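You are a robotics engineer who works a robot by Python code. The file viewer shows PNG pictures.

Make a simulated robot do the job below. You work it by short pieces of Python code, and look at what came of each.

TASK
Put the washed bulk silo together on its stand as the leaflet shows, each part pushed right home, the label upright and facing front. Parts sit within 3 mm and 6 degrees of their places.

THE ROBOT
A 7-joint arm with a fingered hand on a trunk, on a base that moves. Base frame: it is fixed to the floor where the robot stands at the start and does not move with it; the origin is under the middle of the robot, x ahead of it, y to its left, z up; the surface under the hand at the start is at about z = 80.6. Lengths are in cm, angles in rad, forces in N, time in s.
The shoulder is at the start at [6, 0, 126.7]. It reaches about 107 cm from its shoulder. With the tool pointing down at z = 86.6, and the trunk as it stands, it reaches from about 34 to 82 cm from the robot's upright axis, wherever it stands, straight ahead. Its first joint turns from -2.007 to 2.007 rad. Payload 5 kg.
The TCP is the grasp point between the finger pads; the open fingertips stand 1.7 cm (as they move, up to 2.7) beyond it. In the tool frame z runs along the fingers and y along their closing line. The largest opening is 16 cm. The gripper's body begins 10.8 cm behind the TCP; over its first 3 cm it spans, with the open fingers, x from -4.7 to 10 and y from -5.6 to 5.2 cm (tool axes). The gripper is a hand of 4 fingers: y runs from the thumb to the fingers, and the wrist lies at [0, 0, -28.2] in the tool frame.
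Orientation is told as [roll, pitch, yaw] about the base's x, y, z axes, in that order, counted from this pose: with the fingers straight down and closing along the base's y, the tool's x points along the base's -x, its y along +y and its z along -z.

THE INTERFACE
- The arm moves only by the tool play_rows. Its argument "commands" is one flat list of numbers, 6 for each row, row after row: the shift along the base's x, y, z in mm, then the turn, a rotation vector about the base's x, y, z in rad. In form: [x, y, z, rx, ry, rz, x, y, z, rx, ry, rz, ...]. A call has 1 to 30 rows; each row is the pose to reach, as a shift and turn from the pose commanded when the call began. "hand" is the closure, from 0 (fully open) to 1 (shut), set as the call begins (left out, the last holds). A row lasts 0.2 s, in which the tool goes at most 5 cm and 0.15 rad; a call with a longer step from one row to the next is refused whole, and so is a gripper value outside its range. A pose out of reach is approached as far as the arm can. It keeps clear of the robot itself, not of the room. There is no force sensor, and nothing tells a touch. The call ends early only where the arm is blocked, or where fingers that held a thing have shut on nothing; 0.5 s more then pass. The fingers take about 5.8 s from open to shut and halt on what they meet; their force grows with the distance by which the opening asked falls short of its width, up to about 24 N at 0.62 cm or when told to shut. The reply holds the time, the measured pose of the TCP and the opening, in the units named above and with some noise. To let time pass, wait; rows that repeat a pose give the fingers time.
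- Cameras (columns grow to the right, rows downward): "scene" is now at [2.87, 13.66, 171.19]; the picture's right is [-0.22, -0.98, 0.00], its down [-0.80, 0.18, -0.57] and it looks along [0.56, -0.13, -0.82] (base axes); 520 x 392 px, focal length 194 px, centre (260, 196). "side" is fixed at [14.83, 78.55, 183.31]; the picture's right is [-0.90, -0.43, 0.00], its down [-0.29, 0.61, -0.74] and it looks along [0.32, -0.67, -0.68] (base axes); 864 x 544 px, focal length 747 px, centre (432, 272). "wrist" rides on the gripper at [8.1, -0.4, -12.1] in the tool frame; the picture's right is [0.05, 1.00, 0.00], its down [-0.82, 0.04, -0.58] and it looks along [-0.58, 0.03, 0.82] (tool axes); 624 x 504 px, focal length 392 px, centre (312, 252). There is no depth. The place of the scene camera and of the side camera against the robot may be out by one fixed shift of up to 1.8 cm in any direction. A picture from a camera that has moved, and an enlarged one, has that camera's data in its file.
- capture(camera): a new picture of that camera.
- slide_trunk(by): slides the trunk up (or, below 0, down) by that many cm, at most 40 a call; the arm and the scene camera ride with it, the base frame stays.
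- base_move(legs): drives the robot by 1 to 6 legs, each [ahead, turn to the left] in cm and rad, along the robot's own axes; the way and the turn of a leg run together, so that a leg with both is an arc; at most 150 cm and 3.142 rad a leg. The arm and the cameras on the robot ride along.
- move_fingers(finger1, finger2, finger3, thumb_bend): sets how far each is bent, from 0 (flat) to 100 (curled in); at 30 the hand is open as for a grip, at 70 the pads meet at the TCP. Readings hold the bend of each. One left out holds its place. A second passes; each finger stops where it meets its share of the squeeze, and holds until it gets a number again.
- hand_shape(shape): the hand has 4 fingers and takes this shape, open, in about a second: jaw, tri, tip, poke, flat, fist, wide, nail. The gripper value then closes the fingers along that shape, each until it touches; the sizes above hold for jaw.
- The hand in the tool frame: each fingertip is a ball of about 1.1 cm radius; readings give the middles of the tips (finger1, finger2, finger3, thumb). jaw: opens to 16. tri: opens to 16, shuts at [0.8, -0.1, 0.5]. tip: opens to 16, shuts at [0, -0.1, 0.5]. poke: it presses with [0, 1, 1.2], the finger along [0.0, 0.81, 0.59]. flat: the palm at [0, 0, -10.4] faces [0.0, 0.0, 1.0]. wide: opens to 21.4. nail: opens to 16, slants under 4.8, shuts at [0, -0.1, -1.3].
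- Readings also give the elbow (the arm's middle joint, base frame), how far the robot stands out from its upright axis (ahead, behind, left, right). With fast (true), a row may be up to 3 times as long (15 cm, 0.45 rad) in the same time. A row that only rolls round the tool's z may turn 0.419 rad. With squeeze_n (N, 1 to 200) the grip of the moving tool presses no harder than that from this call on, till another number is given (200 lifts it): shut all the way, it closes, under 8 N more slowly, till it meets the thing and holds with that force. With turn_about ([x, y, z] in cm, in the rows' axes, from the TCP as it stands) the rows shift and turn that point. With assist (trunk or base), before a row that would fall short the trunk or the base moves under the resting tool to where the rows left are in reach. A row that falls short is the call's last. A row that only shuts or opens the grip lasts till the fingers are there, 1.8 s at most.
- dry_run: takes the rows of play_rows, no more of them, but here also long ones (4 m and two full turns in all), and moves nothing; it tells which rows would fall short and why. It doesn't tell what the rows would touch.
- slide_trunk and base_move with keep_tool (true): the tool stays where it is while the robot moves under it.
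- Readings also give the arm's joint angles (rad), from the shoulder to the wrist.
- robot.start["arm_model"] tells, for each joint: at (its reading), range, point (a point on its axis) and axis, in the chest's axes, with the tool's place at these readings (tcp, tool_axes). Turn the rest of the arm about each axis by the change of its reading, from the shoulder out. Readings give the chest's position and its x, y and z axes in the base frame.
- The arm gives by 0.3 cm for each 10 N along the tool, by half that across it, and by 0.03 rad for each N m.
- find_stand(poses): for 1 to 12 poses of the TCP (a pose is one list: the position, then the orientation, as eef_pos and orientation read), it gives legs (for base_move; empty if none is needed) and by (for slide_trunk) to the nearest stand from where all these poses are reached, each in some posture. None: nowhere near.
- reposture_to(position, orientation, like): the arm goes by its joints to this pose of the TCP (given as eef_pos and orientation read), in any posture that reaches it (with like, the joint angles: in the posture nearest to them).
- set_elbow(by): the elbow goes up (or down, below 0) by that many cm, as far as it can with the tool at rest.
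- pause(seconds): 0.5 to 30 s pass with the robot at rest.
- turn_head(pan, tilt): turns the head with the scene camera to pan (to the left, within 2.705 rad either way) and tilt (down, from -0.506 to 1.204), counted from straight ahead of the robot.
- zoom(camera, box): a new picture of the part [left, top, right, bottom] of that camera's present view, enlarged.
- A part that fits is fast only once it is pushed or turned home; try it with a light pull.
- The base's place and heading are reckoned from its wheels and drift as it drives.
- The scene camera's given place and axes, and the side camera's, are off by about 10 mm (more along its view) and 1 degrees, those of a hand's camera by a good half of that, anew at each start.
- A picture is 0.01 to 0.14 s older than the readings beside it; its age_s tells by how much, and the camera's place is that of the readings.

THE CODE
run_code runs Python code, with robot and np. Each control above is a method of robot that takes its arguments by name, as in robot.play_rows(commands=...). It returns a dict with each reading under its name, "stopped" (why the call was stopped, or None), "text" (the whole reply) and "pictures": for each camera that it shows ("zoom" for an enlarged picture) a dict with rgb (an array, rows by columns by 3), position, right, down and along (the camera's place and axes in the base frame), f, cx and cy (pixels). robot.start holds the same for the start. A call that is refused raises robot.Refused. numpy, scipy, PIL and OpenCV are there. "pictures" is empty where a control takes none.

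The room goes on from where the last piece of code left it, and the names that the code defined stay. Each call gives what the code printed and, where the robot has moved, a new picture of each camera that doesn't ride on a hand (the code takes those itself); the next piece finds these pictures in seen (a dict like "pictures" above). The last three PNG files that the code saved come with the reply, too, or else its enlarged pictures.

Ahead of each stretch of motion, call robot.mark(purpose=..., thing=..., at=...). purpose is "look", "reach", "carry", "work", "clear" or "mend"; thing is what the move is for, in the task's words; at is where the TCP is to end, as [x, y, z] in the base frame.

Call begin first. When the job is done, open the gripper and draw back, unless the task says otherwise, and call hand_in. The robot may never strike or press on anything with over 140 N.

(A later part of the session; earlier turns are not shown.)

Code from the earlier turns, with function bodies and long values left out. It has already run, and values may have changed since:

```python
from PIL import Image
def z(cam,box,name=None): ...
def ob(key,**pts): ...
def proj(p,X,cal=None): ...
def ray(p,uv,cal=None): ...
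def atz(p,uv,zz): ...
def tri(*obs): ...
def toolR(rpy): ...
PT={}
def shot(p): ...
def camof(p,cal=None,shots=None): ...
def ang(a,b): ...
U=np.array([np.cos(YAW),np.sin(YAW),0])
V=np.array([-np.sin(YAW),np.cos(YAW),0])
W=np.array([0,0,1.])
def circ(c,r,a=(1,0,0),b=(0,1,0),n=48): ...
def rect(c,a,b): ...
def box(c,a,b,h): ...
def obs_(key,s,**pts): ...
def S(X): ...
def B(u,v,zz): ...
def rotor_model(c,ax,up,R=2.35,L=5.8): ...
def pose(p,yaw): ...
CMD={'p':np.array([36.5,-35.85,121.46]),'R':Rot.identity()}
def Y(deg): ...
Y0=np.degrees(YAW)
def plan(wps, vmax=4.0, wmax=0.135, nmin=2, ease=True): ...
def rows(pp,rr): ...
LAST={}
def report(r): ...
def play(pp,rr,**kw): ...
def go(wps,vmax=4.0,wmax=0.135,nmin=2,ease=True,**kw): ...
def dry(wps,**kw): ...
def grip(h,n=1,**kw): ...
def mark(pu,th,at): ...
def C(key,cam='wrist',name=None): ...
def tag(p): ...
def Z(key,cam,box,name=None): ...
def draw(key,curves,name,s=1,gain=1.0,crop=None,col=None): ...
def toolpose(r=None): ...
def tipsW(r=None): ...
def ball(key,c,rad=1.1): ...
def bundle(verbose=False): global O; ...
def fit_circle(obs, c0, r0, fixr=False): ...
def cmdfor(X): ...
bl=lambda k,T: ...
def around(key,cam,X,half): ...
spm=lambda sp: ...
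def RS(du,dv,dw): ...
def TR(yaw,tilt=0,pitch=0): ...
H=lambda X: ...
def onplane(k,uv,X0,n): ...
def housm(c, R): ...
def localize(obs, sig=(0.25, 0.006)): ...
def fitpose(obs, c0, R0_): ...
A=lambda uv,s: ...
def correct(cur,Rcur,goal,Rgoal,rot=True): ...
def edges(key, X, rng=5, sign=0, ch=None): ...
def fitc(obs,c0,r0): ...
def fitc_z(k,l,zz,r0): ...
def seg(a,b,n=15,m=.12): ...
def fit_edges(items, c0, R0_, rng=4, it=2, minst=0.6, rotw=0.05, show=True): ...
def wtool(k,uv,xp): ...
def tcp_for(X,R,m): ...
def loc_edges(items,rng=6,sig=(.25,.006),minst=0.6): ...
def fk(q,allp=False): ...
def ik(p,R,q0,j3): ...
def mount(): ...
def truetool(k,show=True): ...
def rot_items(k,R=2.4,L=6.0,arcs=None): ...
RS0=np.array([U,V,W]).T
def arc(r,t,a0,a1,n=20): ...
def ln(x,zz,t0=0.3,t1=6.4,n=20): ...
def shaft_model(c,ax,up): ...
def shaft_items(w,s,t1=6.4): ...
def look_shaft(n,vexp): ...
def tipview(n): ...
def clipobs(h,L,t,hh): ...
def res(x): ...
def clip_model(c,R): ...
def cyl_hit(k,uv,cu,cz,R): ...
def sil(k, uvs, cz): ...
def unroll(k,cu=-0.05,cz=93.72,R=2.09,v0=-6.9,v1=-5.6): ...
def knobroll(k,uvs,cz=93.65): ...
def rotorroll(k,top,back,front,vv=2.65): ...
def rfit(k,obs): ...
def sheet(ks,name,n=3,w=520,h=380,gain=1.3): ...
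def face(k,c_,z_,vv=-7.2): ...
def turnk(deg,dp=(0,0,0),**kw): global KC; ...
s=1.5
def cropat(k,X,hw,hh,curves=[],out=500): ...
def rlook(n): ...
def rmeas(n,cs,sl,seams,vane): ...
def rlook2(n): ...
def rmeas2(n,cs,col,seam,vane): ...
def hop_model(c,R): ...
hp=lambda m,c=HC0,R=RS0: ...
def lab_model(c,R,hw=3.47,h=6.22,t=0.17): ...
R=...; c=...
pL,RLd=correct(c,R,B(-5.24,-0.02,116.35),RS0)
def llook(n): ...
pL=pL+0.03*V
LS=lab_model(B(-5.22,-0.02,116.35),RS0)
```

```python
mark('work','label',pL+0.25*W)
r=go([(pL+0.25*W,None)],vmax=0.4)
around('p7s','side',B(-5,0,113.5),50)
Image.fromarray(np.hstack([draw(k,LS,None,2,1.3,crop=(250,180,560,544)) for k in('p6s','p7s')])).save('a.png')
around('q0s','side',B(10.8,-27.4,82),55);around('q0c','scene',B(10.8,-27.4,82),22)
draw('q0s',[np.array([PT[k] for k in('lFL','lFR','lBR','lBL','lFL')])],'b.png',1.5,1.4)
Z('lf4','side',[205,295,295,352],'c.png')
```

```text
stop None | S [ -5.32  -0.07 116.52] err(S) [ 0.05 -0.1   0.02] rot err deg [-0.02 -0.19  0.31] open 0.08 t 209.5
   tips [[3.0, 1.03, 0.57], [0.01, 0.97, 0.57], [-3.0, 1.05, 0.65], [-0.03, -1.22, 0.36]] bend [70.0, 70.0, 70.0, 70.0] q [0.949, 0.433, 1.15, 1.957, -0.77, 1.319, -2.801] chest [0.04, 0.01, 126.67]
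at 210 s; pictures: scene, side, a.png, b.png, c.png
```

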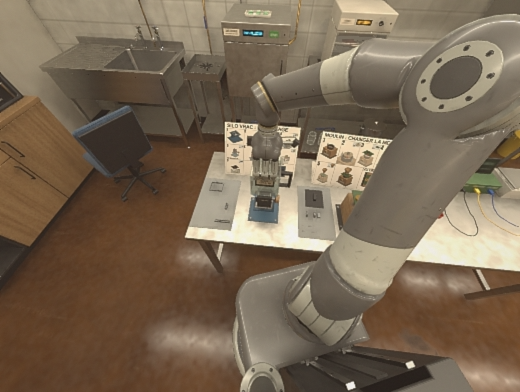

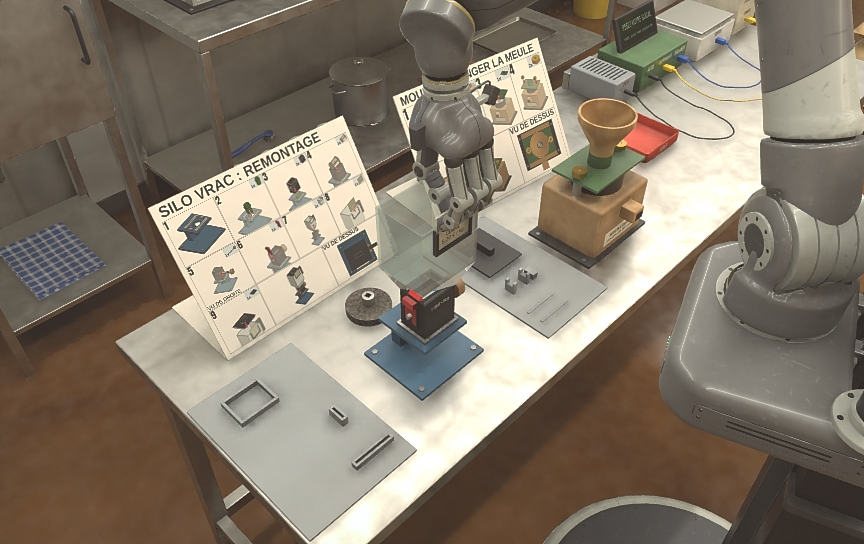

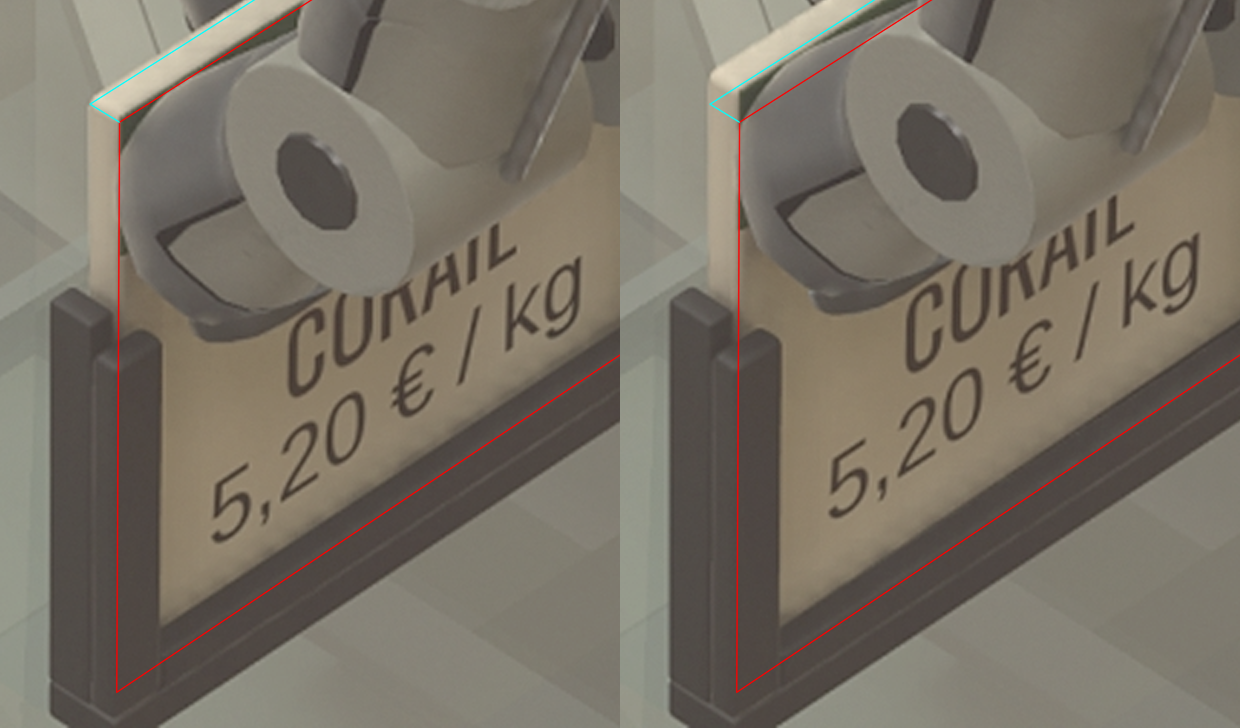

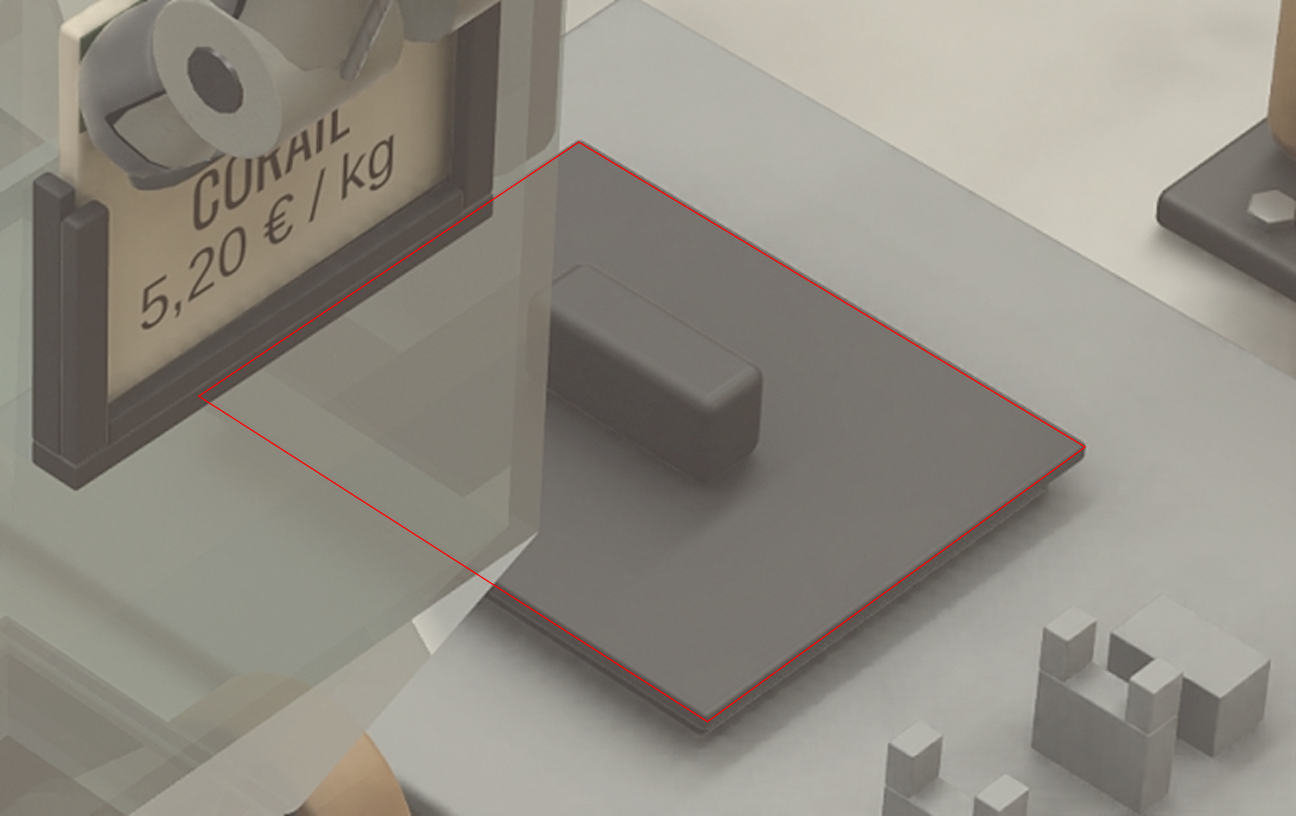

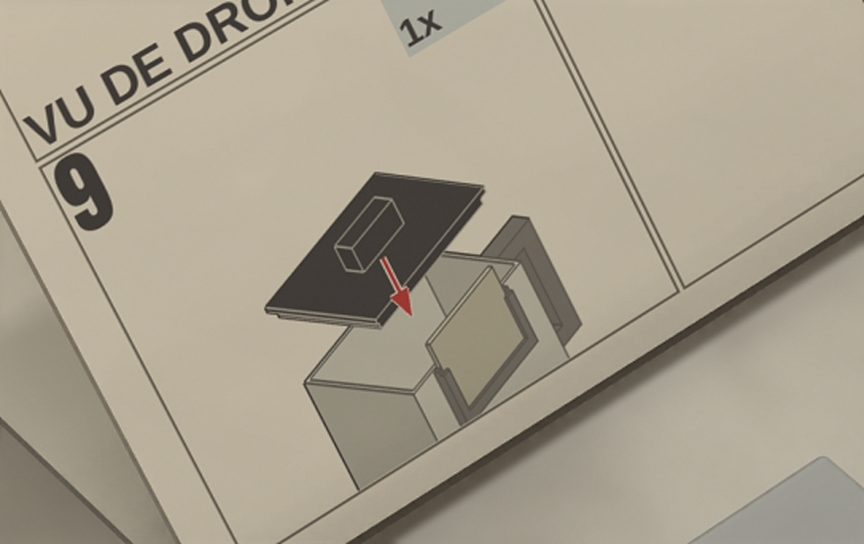

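```python
mark('work','label',pL-0.15*W)
r=go([(pL-0.15*W-0.06*U,None)],vmax=0.4)
k='q0s'
b=atz(k,A((708,484),s),81.66);print('bar FL bottom',S(b),'top',S(onplane(k,A((708,403),s),b,U)),'FR top',S(onplane(k,A((764,366),s),b,U)))
zt=S(onplane(k,A((708,403),s),b,U))[2]
print('BR top',S(atz(k,A((583,260),s),zt)),'BL top',S(atz(k,A((527,298),s),zt)))
print('plate FL bottom',S(onplane(k,A((706,735),s),PT['lFL'],U)),'plug FR',S(atz(k,A((1049,493),s),80.52)),S(atz(k,A((1049,493),s),80.8)))
LC0=np.mean([PT[k] for k in('lFL','lFR','lBR','lBL')],0);print(S(LC0))
dry([(B(-5,-1,120),None),(B(3,-14,121),None),(B(10.7,-26.5,108),None),(B(10.7,-27.3,83.5),TR(Y0+90,0)),(B(10.7,-27,100),None),(B(6,-19,118),TR(Y0+30,0)),(B(0.3,0,120),TR(Y0,0))])
```

```text
stop None | S [ -5.43   0.01 116.14] err(S) [ 0.   -0.02  0.04] rot err deg [-0.02 -0.19  0.2 ] open 0.08 t 210.1
   tips [[3.0, 1.03, 0.57], [0.01, 0.97, 0.57], [-3.0, 1.05, 0.65], [-0.03, -1.22, 0.36]] bend [70.0, 70.0, 70.0, 70.0] q [0.948, 0.435, 1.147, 1.962, -0.771, 1.309, -2.794] chest [0.03, 0.0, 126.68]
bar FL bottom [  8.9  -26.97  81.66] top [  8.9  -26.82  83.61] FR top [  8.9  -28.29  83.55]
BR top [ 13.   -28.17  83.61] BL top [ 13.01 -26.71  83.61]
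plate FL bottom [  4.89 -22.38  81.37] plug FR [  5.3  -32.01  80.52] [  5.11 -31.75  80.8 ]
[ 10.84 -27.39  81.67]
36 would fall short: row 4, 5, 6, 7 (row 4: joint 7 at its end (1 is at the shoulder); short by 7.7 cm and 0.017 rad; another posture of the arm reaches the last pose; with assist the robot looks for a place from which the rows are in reach)
fingertips at the last pose, as now bent (base frame): [[53.3, 0.8, 119.4], [56.1, -0.2, 119.4], [58.9, -1.2, 119.4], [55.4, -2.3, 119.6]]
at 210 s; pictures: scene, side
```

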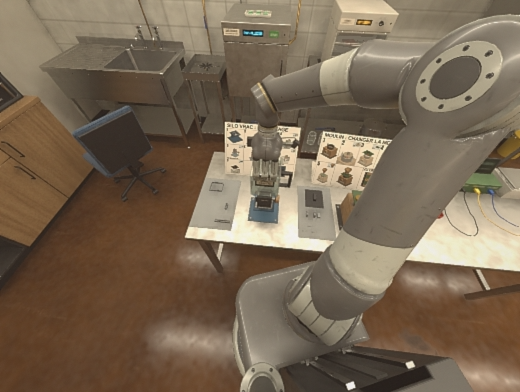

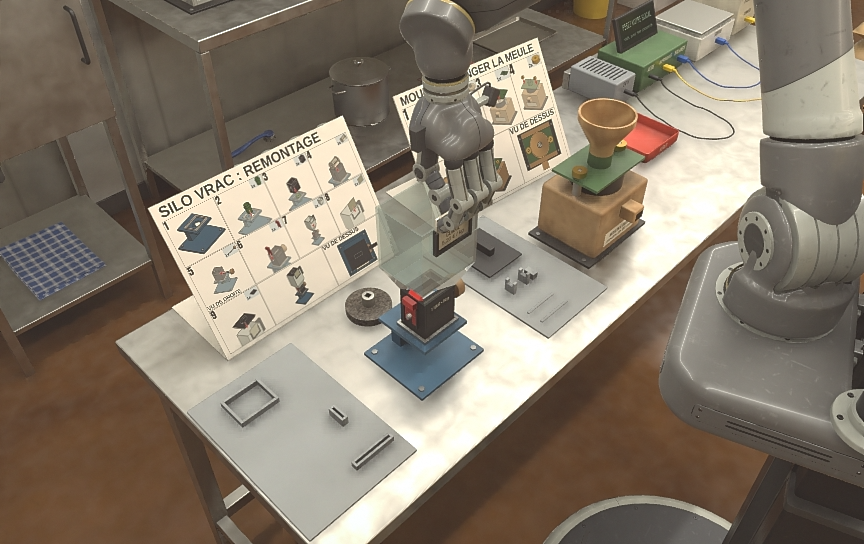

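```python
mark('clear','label',B(-5.3,-0.5,120))
r=grip(0.88,2)
r=go([(B(-5.4,0,118.5),None),(B(-5.0,-0.8,120),TR(Y0+87,4))],vmax=2)
mark('reach','lid',B(10.75,-27.3,83.6))
r=robot.hand_shape(shape='tip');report(r)
RD=TR(Y0,4)
wps=[(B(3,-13,120.5),TR(Y0+48,4)),(B(9.8,-25,113),TR(Y0+15,4)),(B(10.75,-27.3,98),RD),(B(10.75,-27.3,87),None)]
dry(wps)
around('q1s','side',B(-5,0,113.5),50);draw('q1s',LS,'a.png',1.5,1.2)
```

```text
stop None | S [ -5.4    0.01 116.15] err(S) [ 0.03 -0.02  0.05] rot err deg [-0.02 -0.19  0.31] open 1.92 t 211.5
   tips [[2.98, 1.98, 0.74], [0.03, 1.87, 0.6], [-3.08, 1.87, 0.65], [-0.06, -2.22, 0.35]] bend [65.0, 66.0, 66.0, 65.0] q [0.948, 0.436, 1.147, 1.963, -0.771, 1.309, -2.794] chest [0.04, 0.01, 126.68]
stop None | S [ -4.98  -0.63 119.94] err(S) [ 0.02  0.17 -0.06] rot err deg [-0.1   0.25 -0.03] open 1.92 t 212.9
   tips [[2.98, 1.98, 0.74], [0.02, 2.03, 0.63], [-3.01, 1.93, 0.61], [-0.06, -2.22, 0.35]] bend [65.0, 66.0, 66.0, 65.0] q [1.023, 0.361, 1.19, 1.923, -0.716, 1.377, -2.854] chest [0.03, 0.04, 126.68]
stop None | S [ -4.98  -0.68 119.92] err(S) [ 0.02  0.12 -0.08] rot err deg [-0.1   0.36 -0.03] open 15.89 t 213.8
   tips [[3.02, 12.13, -1.28], [0.0, 8.96, 0.69], [-3.04, 11.51, -0.66], [0.04, -8.82, 0.62]] bend [4.0, 31.0, 10.0, 31.0] q [1.023, 0.363, 1.189, 1.923, -0.717, 1.379, -2.854] chest [0.04, 0.0, 126.68]
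19 every row is in reach
fingertips at the last pose, as now bent (base frame): [[57.9, -17.9, 89.1], [59.7, -21.9, 86.9], [63.4, -20.5, 88.5], [54.0, -38.6, 85.8]]
at 214 s; pictures: scene, side, a.png
```

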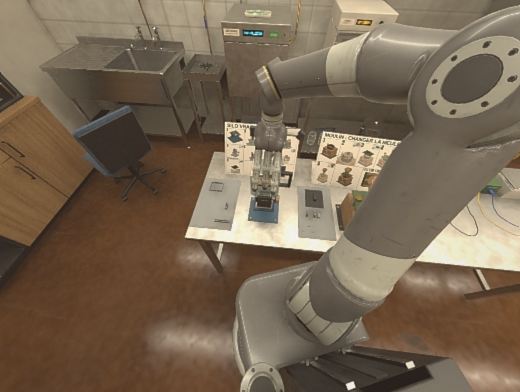

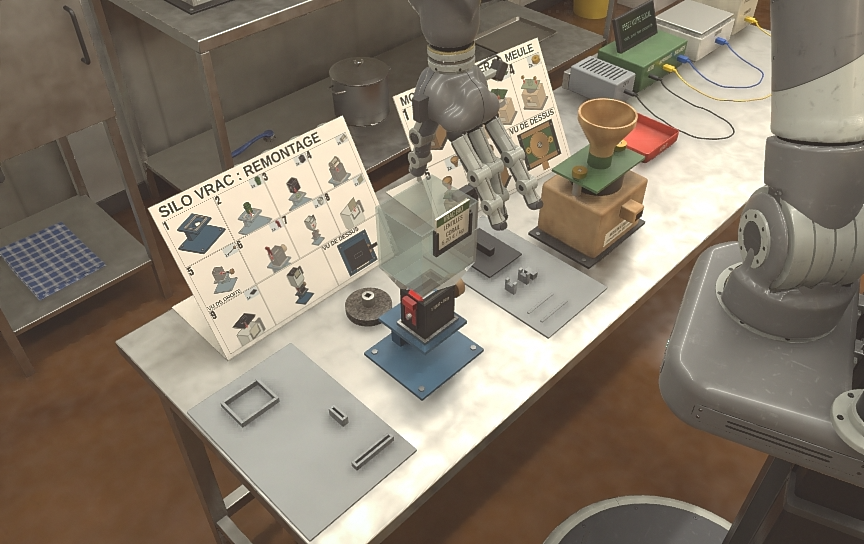

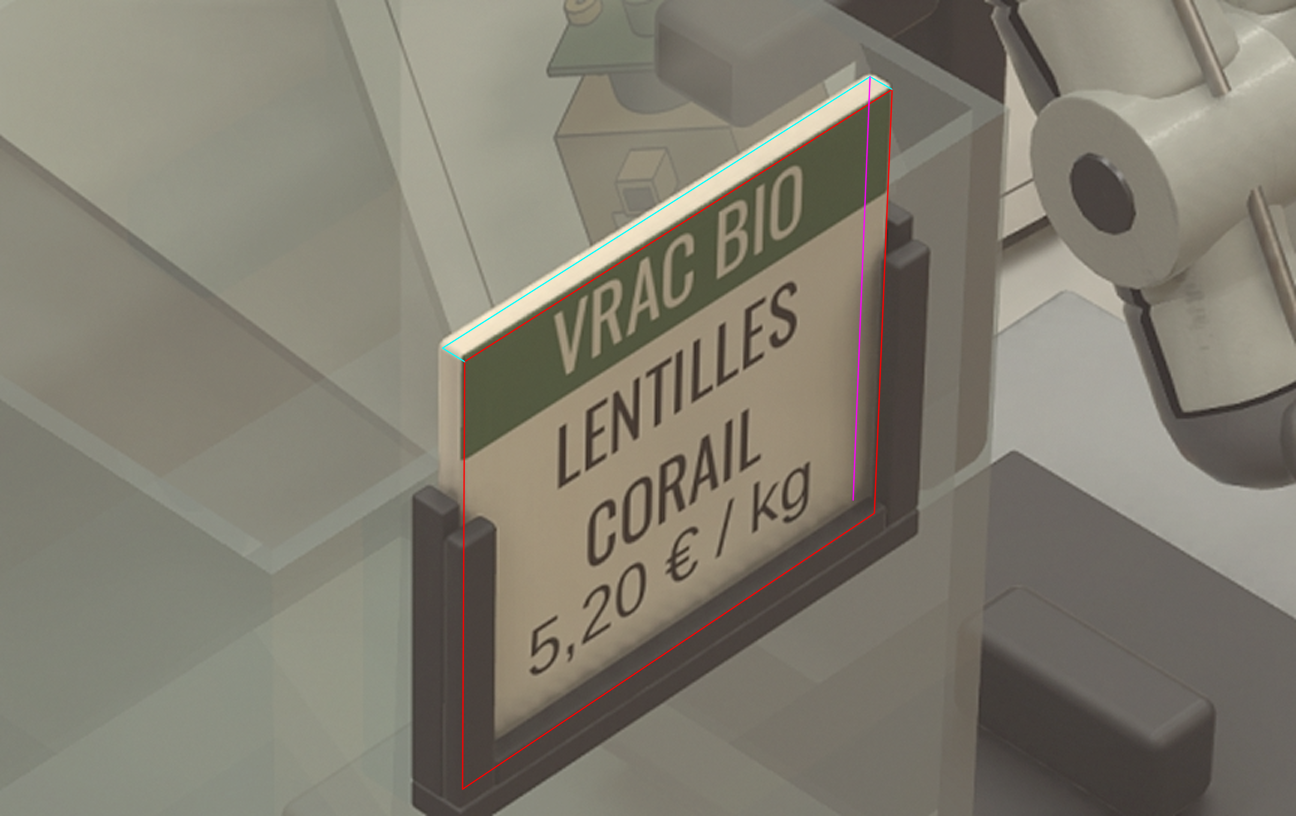

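```python
mark('reach','lid',B(10.75,-27.3,83.6))
wps=[(B(3,-13,120.5),TR(Y0+48,4)),(B(10.3,-26,114.5),TR(Y0+12,4)),(B(10.75,-27.3,98),RD),(B(10.75,-27.3,86.6),None)]
r=go(wps,vmax=3.4,hand=0.8,squeeze_n=16)
C('q2');around('q2s','side',B(10.8,-27.4,82),55);around('q2a','wrist',B(10.8,-27.4,83),110)
def lid_model(c,R):
    f=lambda l:np.array(l,float)@R.T+c
    q=lambda a,b,z:[(-a,b,z),(-a,-b,z),(a,-b,z),(a,b,z),(-a,b,z)]
    return [f(q(4.96,5.97,0)),f(q(.75,2.05,1.92)),f(q(.75,2.05,0))]
Rl0=RS(0,0,-90).as_matrix()@RS0
draw('q2',lid_model(LC0,Rl0),'a.png',2,1.3);draw('q2s',lid_model(LC0,Rl0),'b.png',1.5,1.4);draw('q2a',[],'c.png',1.5,1.4)
print(np.array([S(t) for t in tipsW()]))
```

```text
stop None | S [ 10.8  -27.38  86.5 ] err(S) [ 0.05 -0.08 -0.1 ] rot err deg [-0.16 -0.06 -0.24] open 3.15 t 218.5
   tips [[3.0, 12.52, -1.45], [0.04, 2.56, 0.62], [-2.98, 12.48, -1.5], [0.04, -2.9, 0.43]] bend [1.0, 62.0, 1.0, 62.0] q [0.934, 1.059, 0.517, 1.571, -0.833, 0.808, -1.599] chest [0.03, 0.0, 126.66]
[[  7.85 -14.97  88.78]
 [ 10.77 -24.78  86.05]
 [ 13.83 -15.04  88.84]
 [ 10.75 -30.24  85.88]]
at 219 s; pictures: scene, side, a.png, b.png, c.png
```

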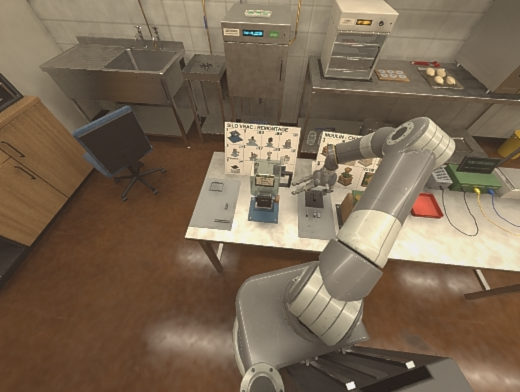

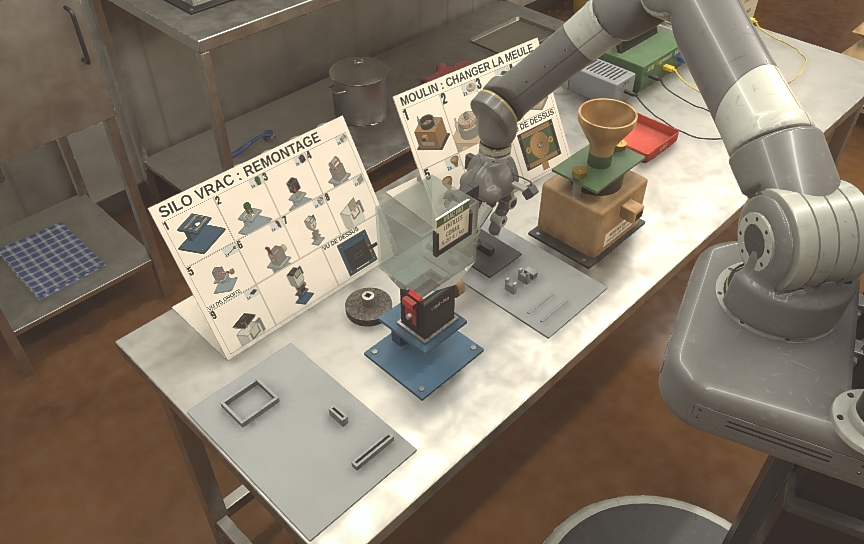

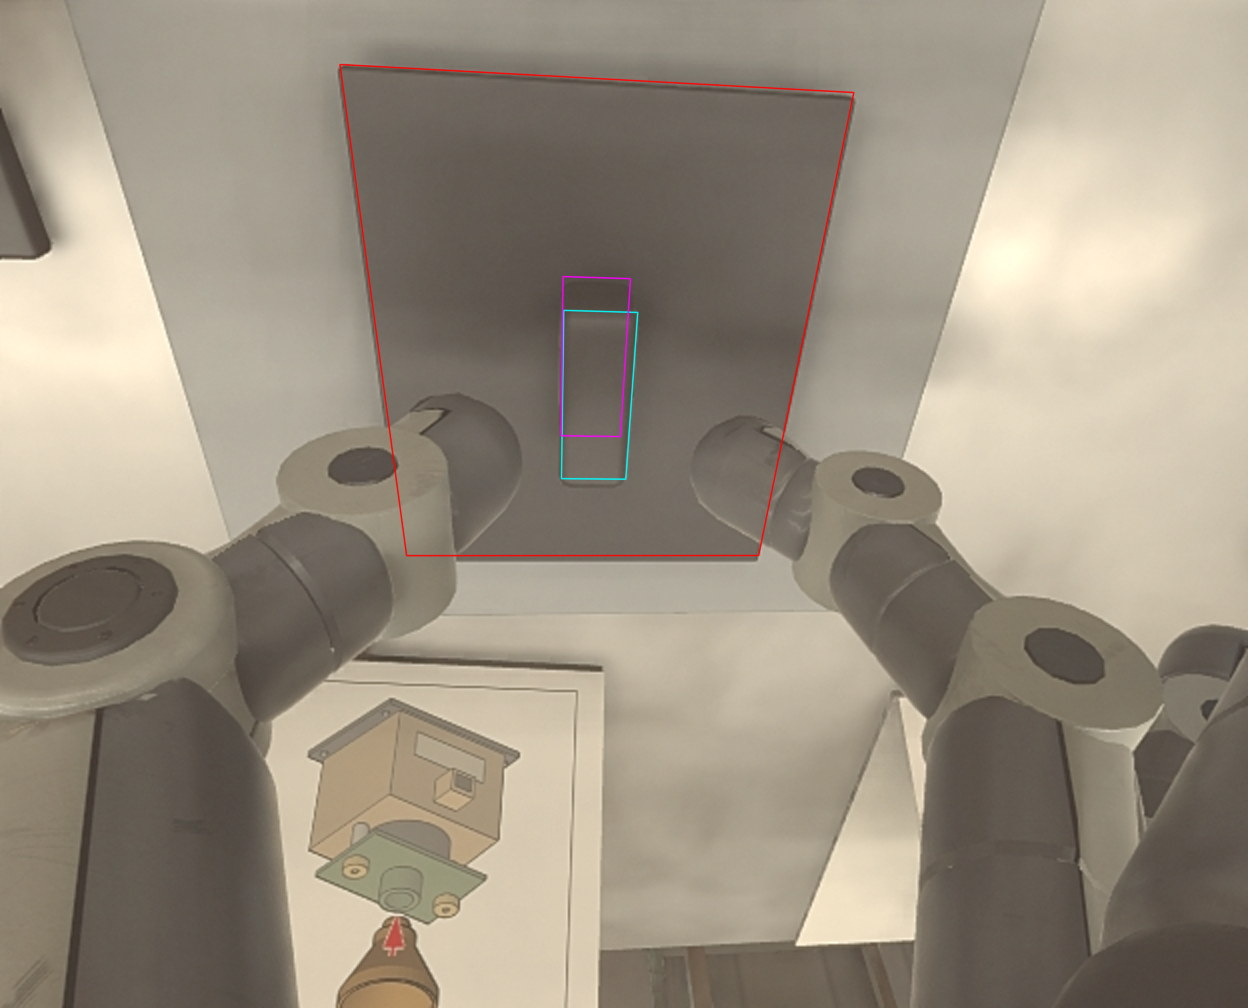

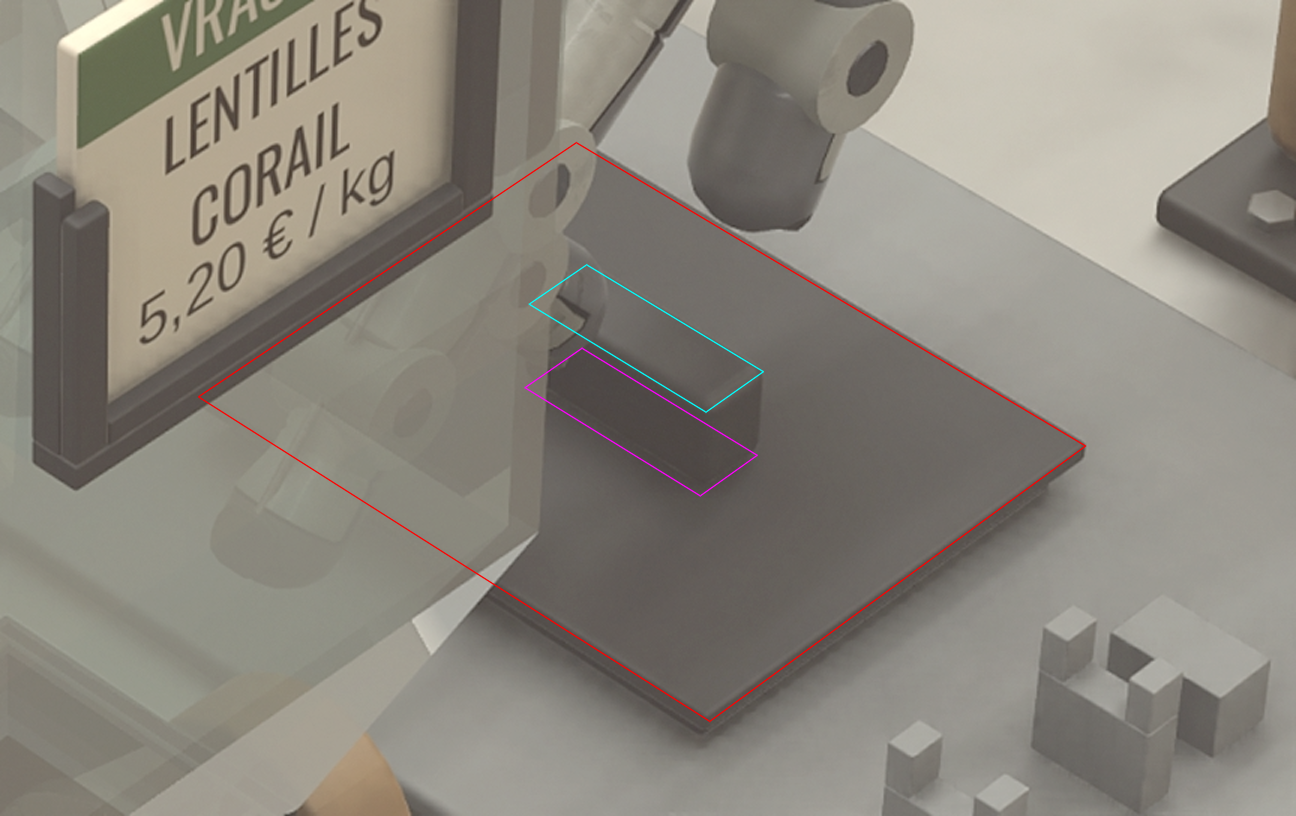

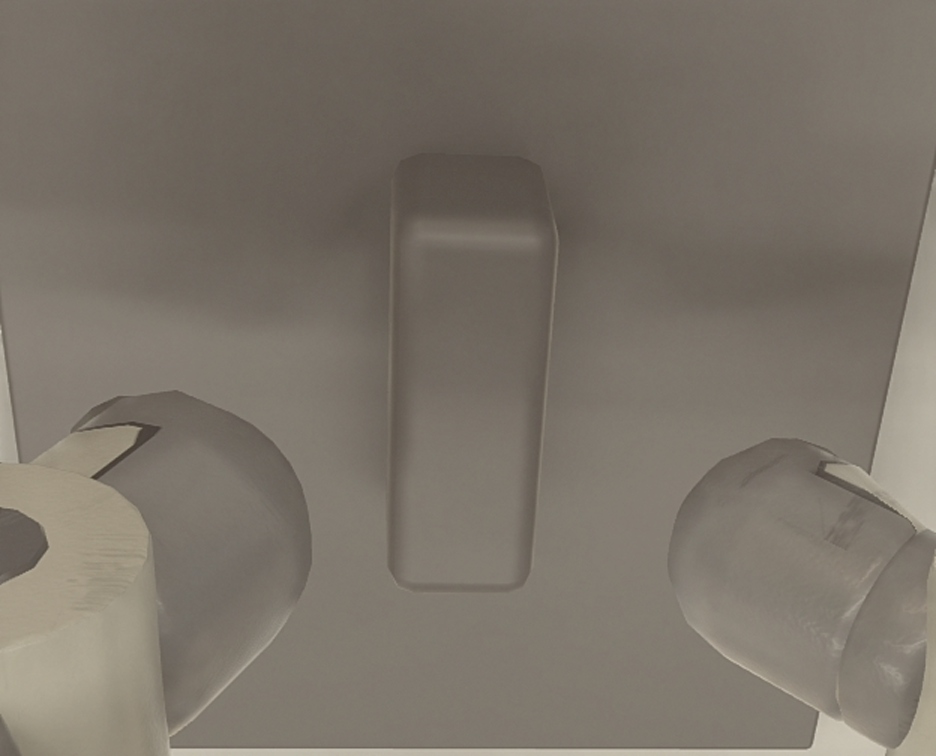

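```python
localize([('q2','lFR',A((338,70),2)),('q2','lFL',A((855,99),2)),('q2','lBL',A((758,561),2))])
p_,R_=truetool('q2');e=S(p_)-S(CMD['p']);print('thumb',S(p_+R_@LAST['fingertips'][3]),'finger',S(p_+R_@LAST['fingertips'][1]))
g=np.array([10.84,-27.40,83.62])-e
mark('reach','lid',B(*g))
r=go([(B(g[0],g[1],85.0),None),(B(*g),None)],vmax=1.3,hand=0.85)
r=grip(0.96,2,squeeze_n=16)
C('q3');around('q3s','side',B(10.8,-27.4,82),55)
draw('q3',lid_model(LC0,Rl0),'a.png',2,1.3);draw('q3s',lid_model(LC0,Rl0),'b.png',1.5,1.4)
print(np.array([S(t) for t in tipsW()]))
```

```text
loc [ 0.02 -0.14  0.09] [ 0.02 -0.03  0.09] max px 0.078046143084066
true tool [ 10.75 -27.31  86.45] minus cmd [ 0.   -0.01 -0.15] rot [-0.35 -0.1  -0.23]
thumb [ 10.7  -30.18  85.84] finger [ 10.73 -24.72  86.  ]
stop None | S [ 10.9  -27.48  83.63] err(S) [ 0.06 -0.09 -0.14] rot err deg [-0.28 -0.06 -0.24] open 2.39 t 219.9
   tips [[2.95, 12.31, -1.29], [0.03, 2.24, 0.63], [-3.03, 12.34, -1.51], [0.04, -2.35, 0.48]] bend [2.0, 64.0, 2.0, 64.0] q [0.92, 1.114, 0.494, 1.541, -0.841, 0.775, -1.587] chest [0.03, -0.01, 126.66]
stop None | S [ 10.9  -27.43  83.58] err(S) [ 0.07 -0.05 -0.19] rot err deg [-0.16 -0.06 -0.24] open 1.48 t 221.4
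   tips [[3.02, 10.61, -0.12], [0.05, 1.64, 0.48], [-2.96, 10.69, -0.12], [-0.03, -1.67, 0.32]] bend [17.0, 68.0, 16.0, 67.0] q [0.92, 1.115, 0.494, 1.541, -0.841, 0.773, -1.587] chest [0.04, -0.01, 126.65]
[[  7.92 -16.84  84.41]
 [ 10.86 -25.77  83.21]
 [ 13.91 -16.79  84.42]
 [ 10.93 -29.08  83.15]]
at 221 s; pictures: scene, side, a.png, b.png
```

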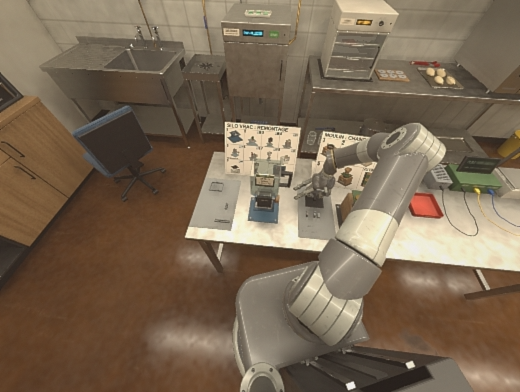

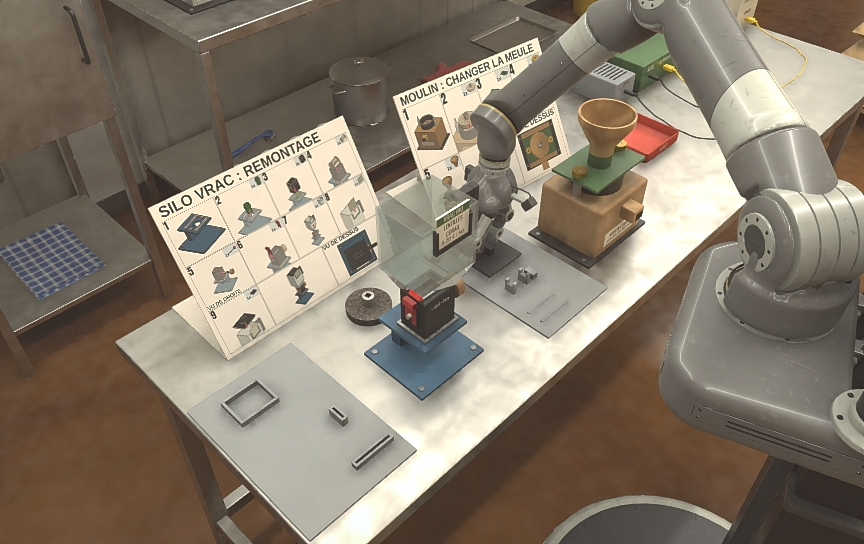

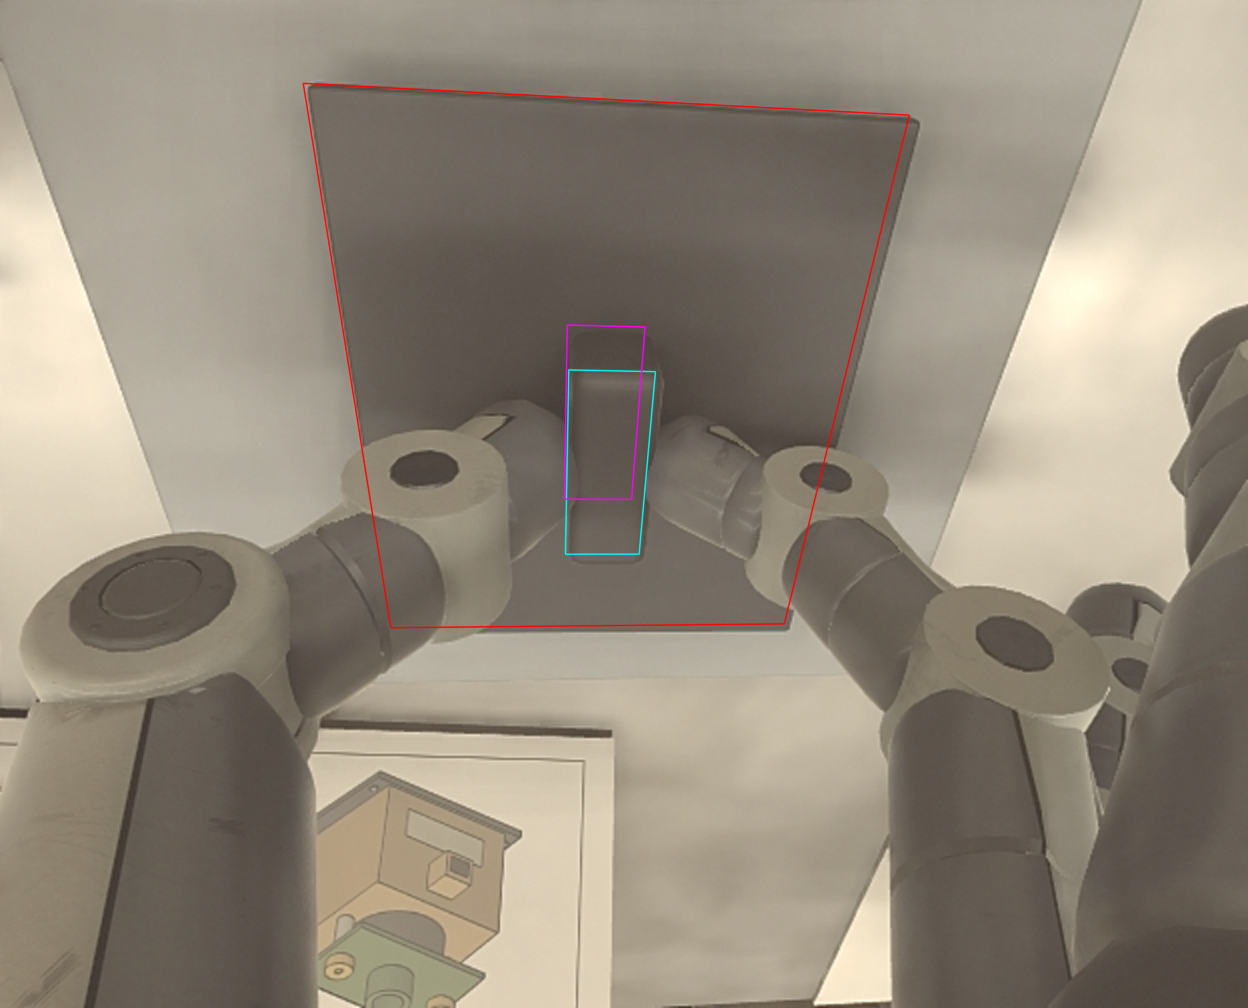

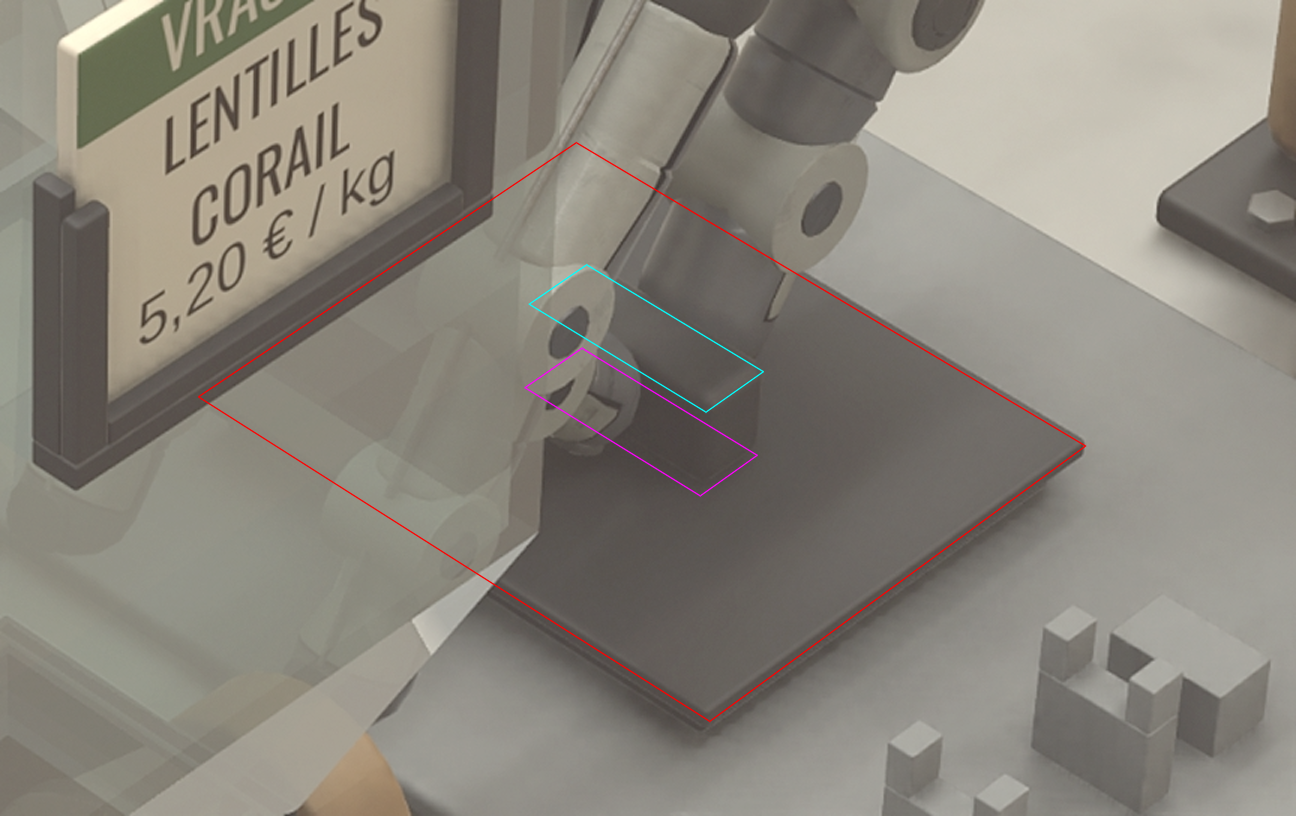

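```python
g=S(CMD['p'])
RE=TR(Y0+90,4)
wps=[(B(g[0],g[1],86),None),(B(g[0],g[1],98),TR(Y0+4,4)),(B(10,-25.5,115),TR(Y0+22,4)),(B(5.5,-13,121.3),TR(Y0+55,4)),(B(1.0,-1.5,121),TR(Y0+86,4)),(B(0.4,0.15,119.0),RE)]
dry(wps)
mark('carry','lid',B(0,0.15,116.8))
r=go(wps,vmax=2.8,wmax=0.12)
C('q4');around('q4s','side',B(0,0,115.5),85);around('q4c','scene',B(0,0,115),30)
LE=lid_model(B(0.45,0,117.0),RS0)
draw('q4',LE,'a.png',2,1.3);draw('q4s',LE,'b.png',1.5,1.3);draw('q4c',[],'c.png',2,1.3)
```

```text
20 every row is in reach
fingertips at the last pose, as now bent (base frame): [[45.0, -0.4, 119.8], [54.4, -0.5, 118.6], [46.8, 5.3, 119.8], [57.5, -1.6, 118.6]]
stop None | S [  0.49   0.1  119.06] err(S) [ 0.09 -0.05  0.06] rot err deg [ 0.06  0.18 -0.34] open 1.48 t 226.9
   tips [[2.95, 9.44, 0.4], [0.05, 1.64, 0.48], [-2.99, 9.47, 0.42], [-0.03, -1.67, 0.32]] bend [27.0, 68.0, 27.0, 67.0] q [0.871, 0.529, 1.098, 1.763, -0.876, 1.449, -2.862] chest [-0.09, -0.02, 126.7]
at 227 s; pictures: scene, side, a.png, b.png, c.png
```

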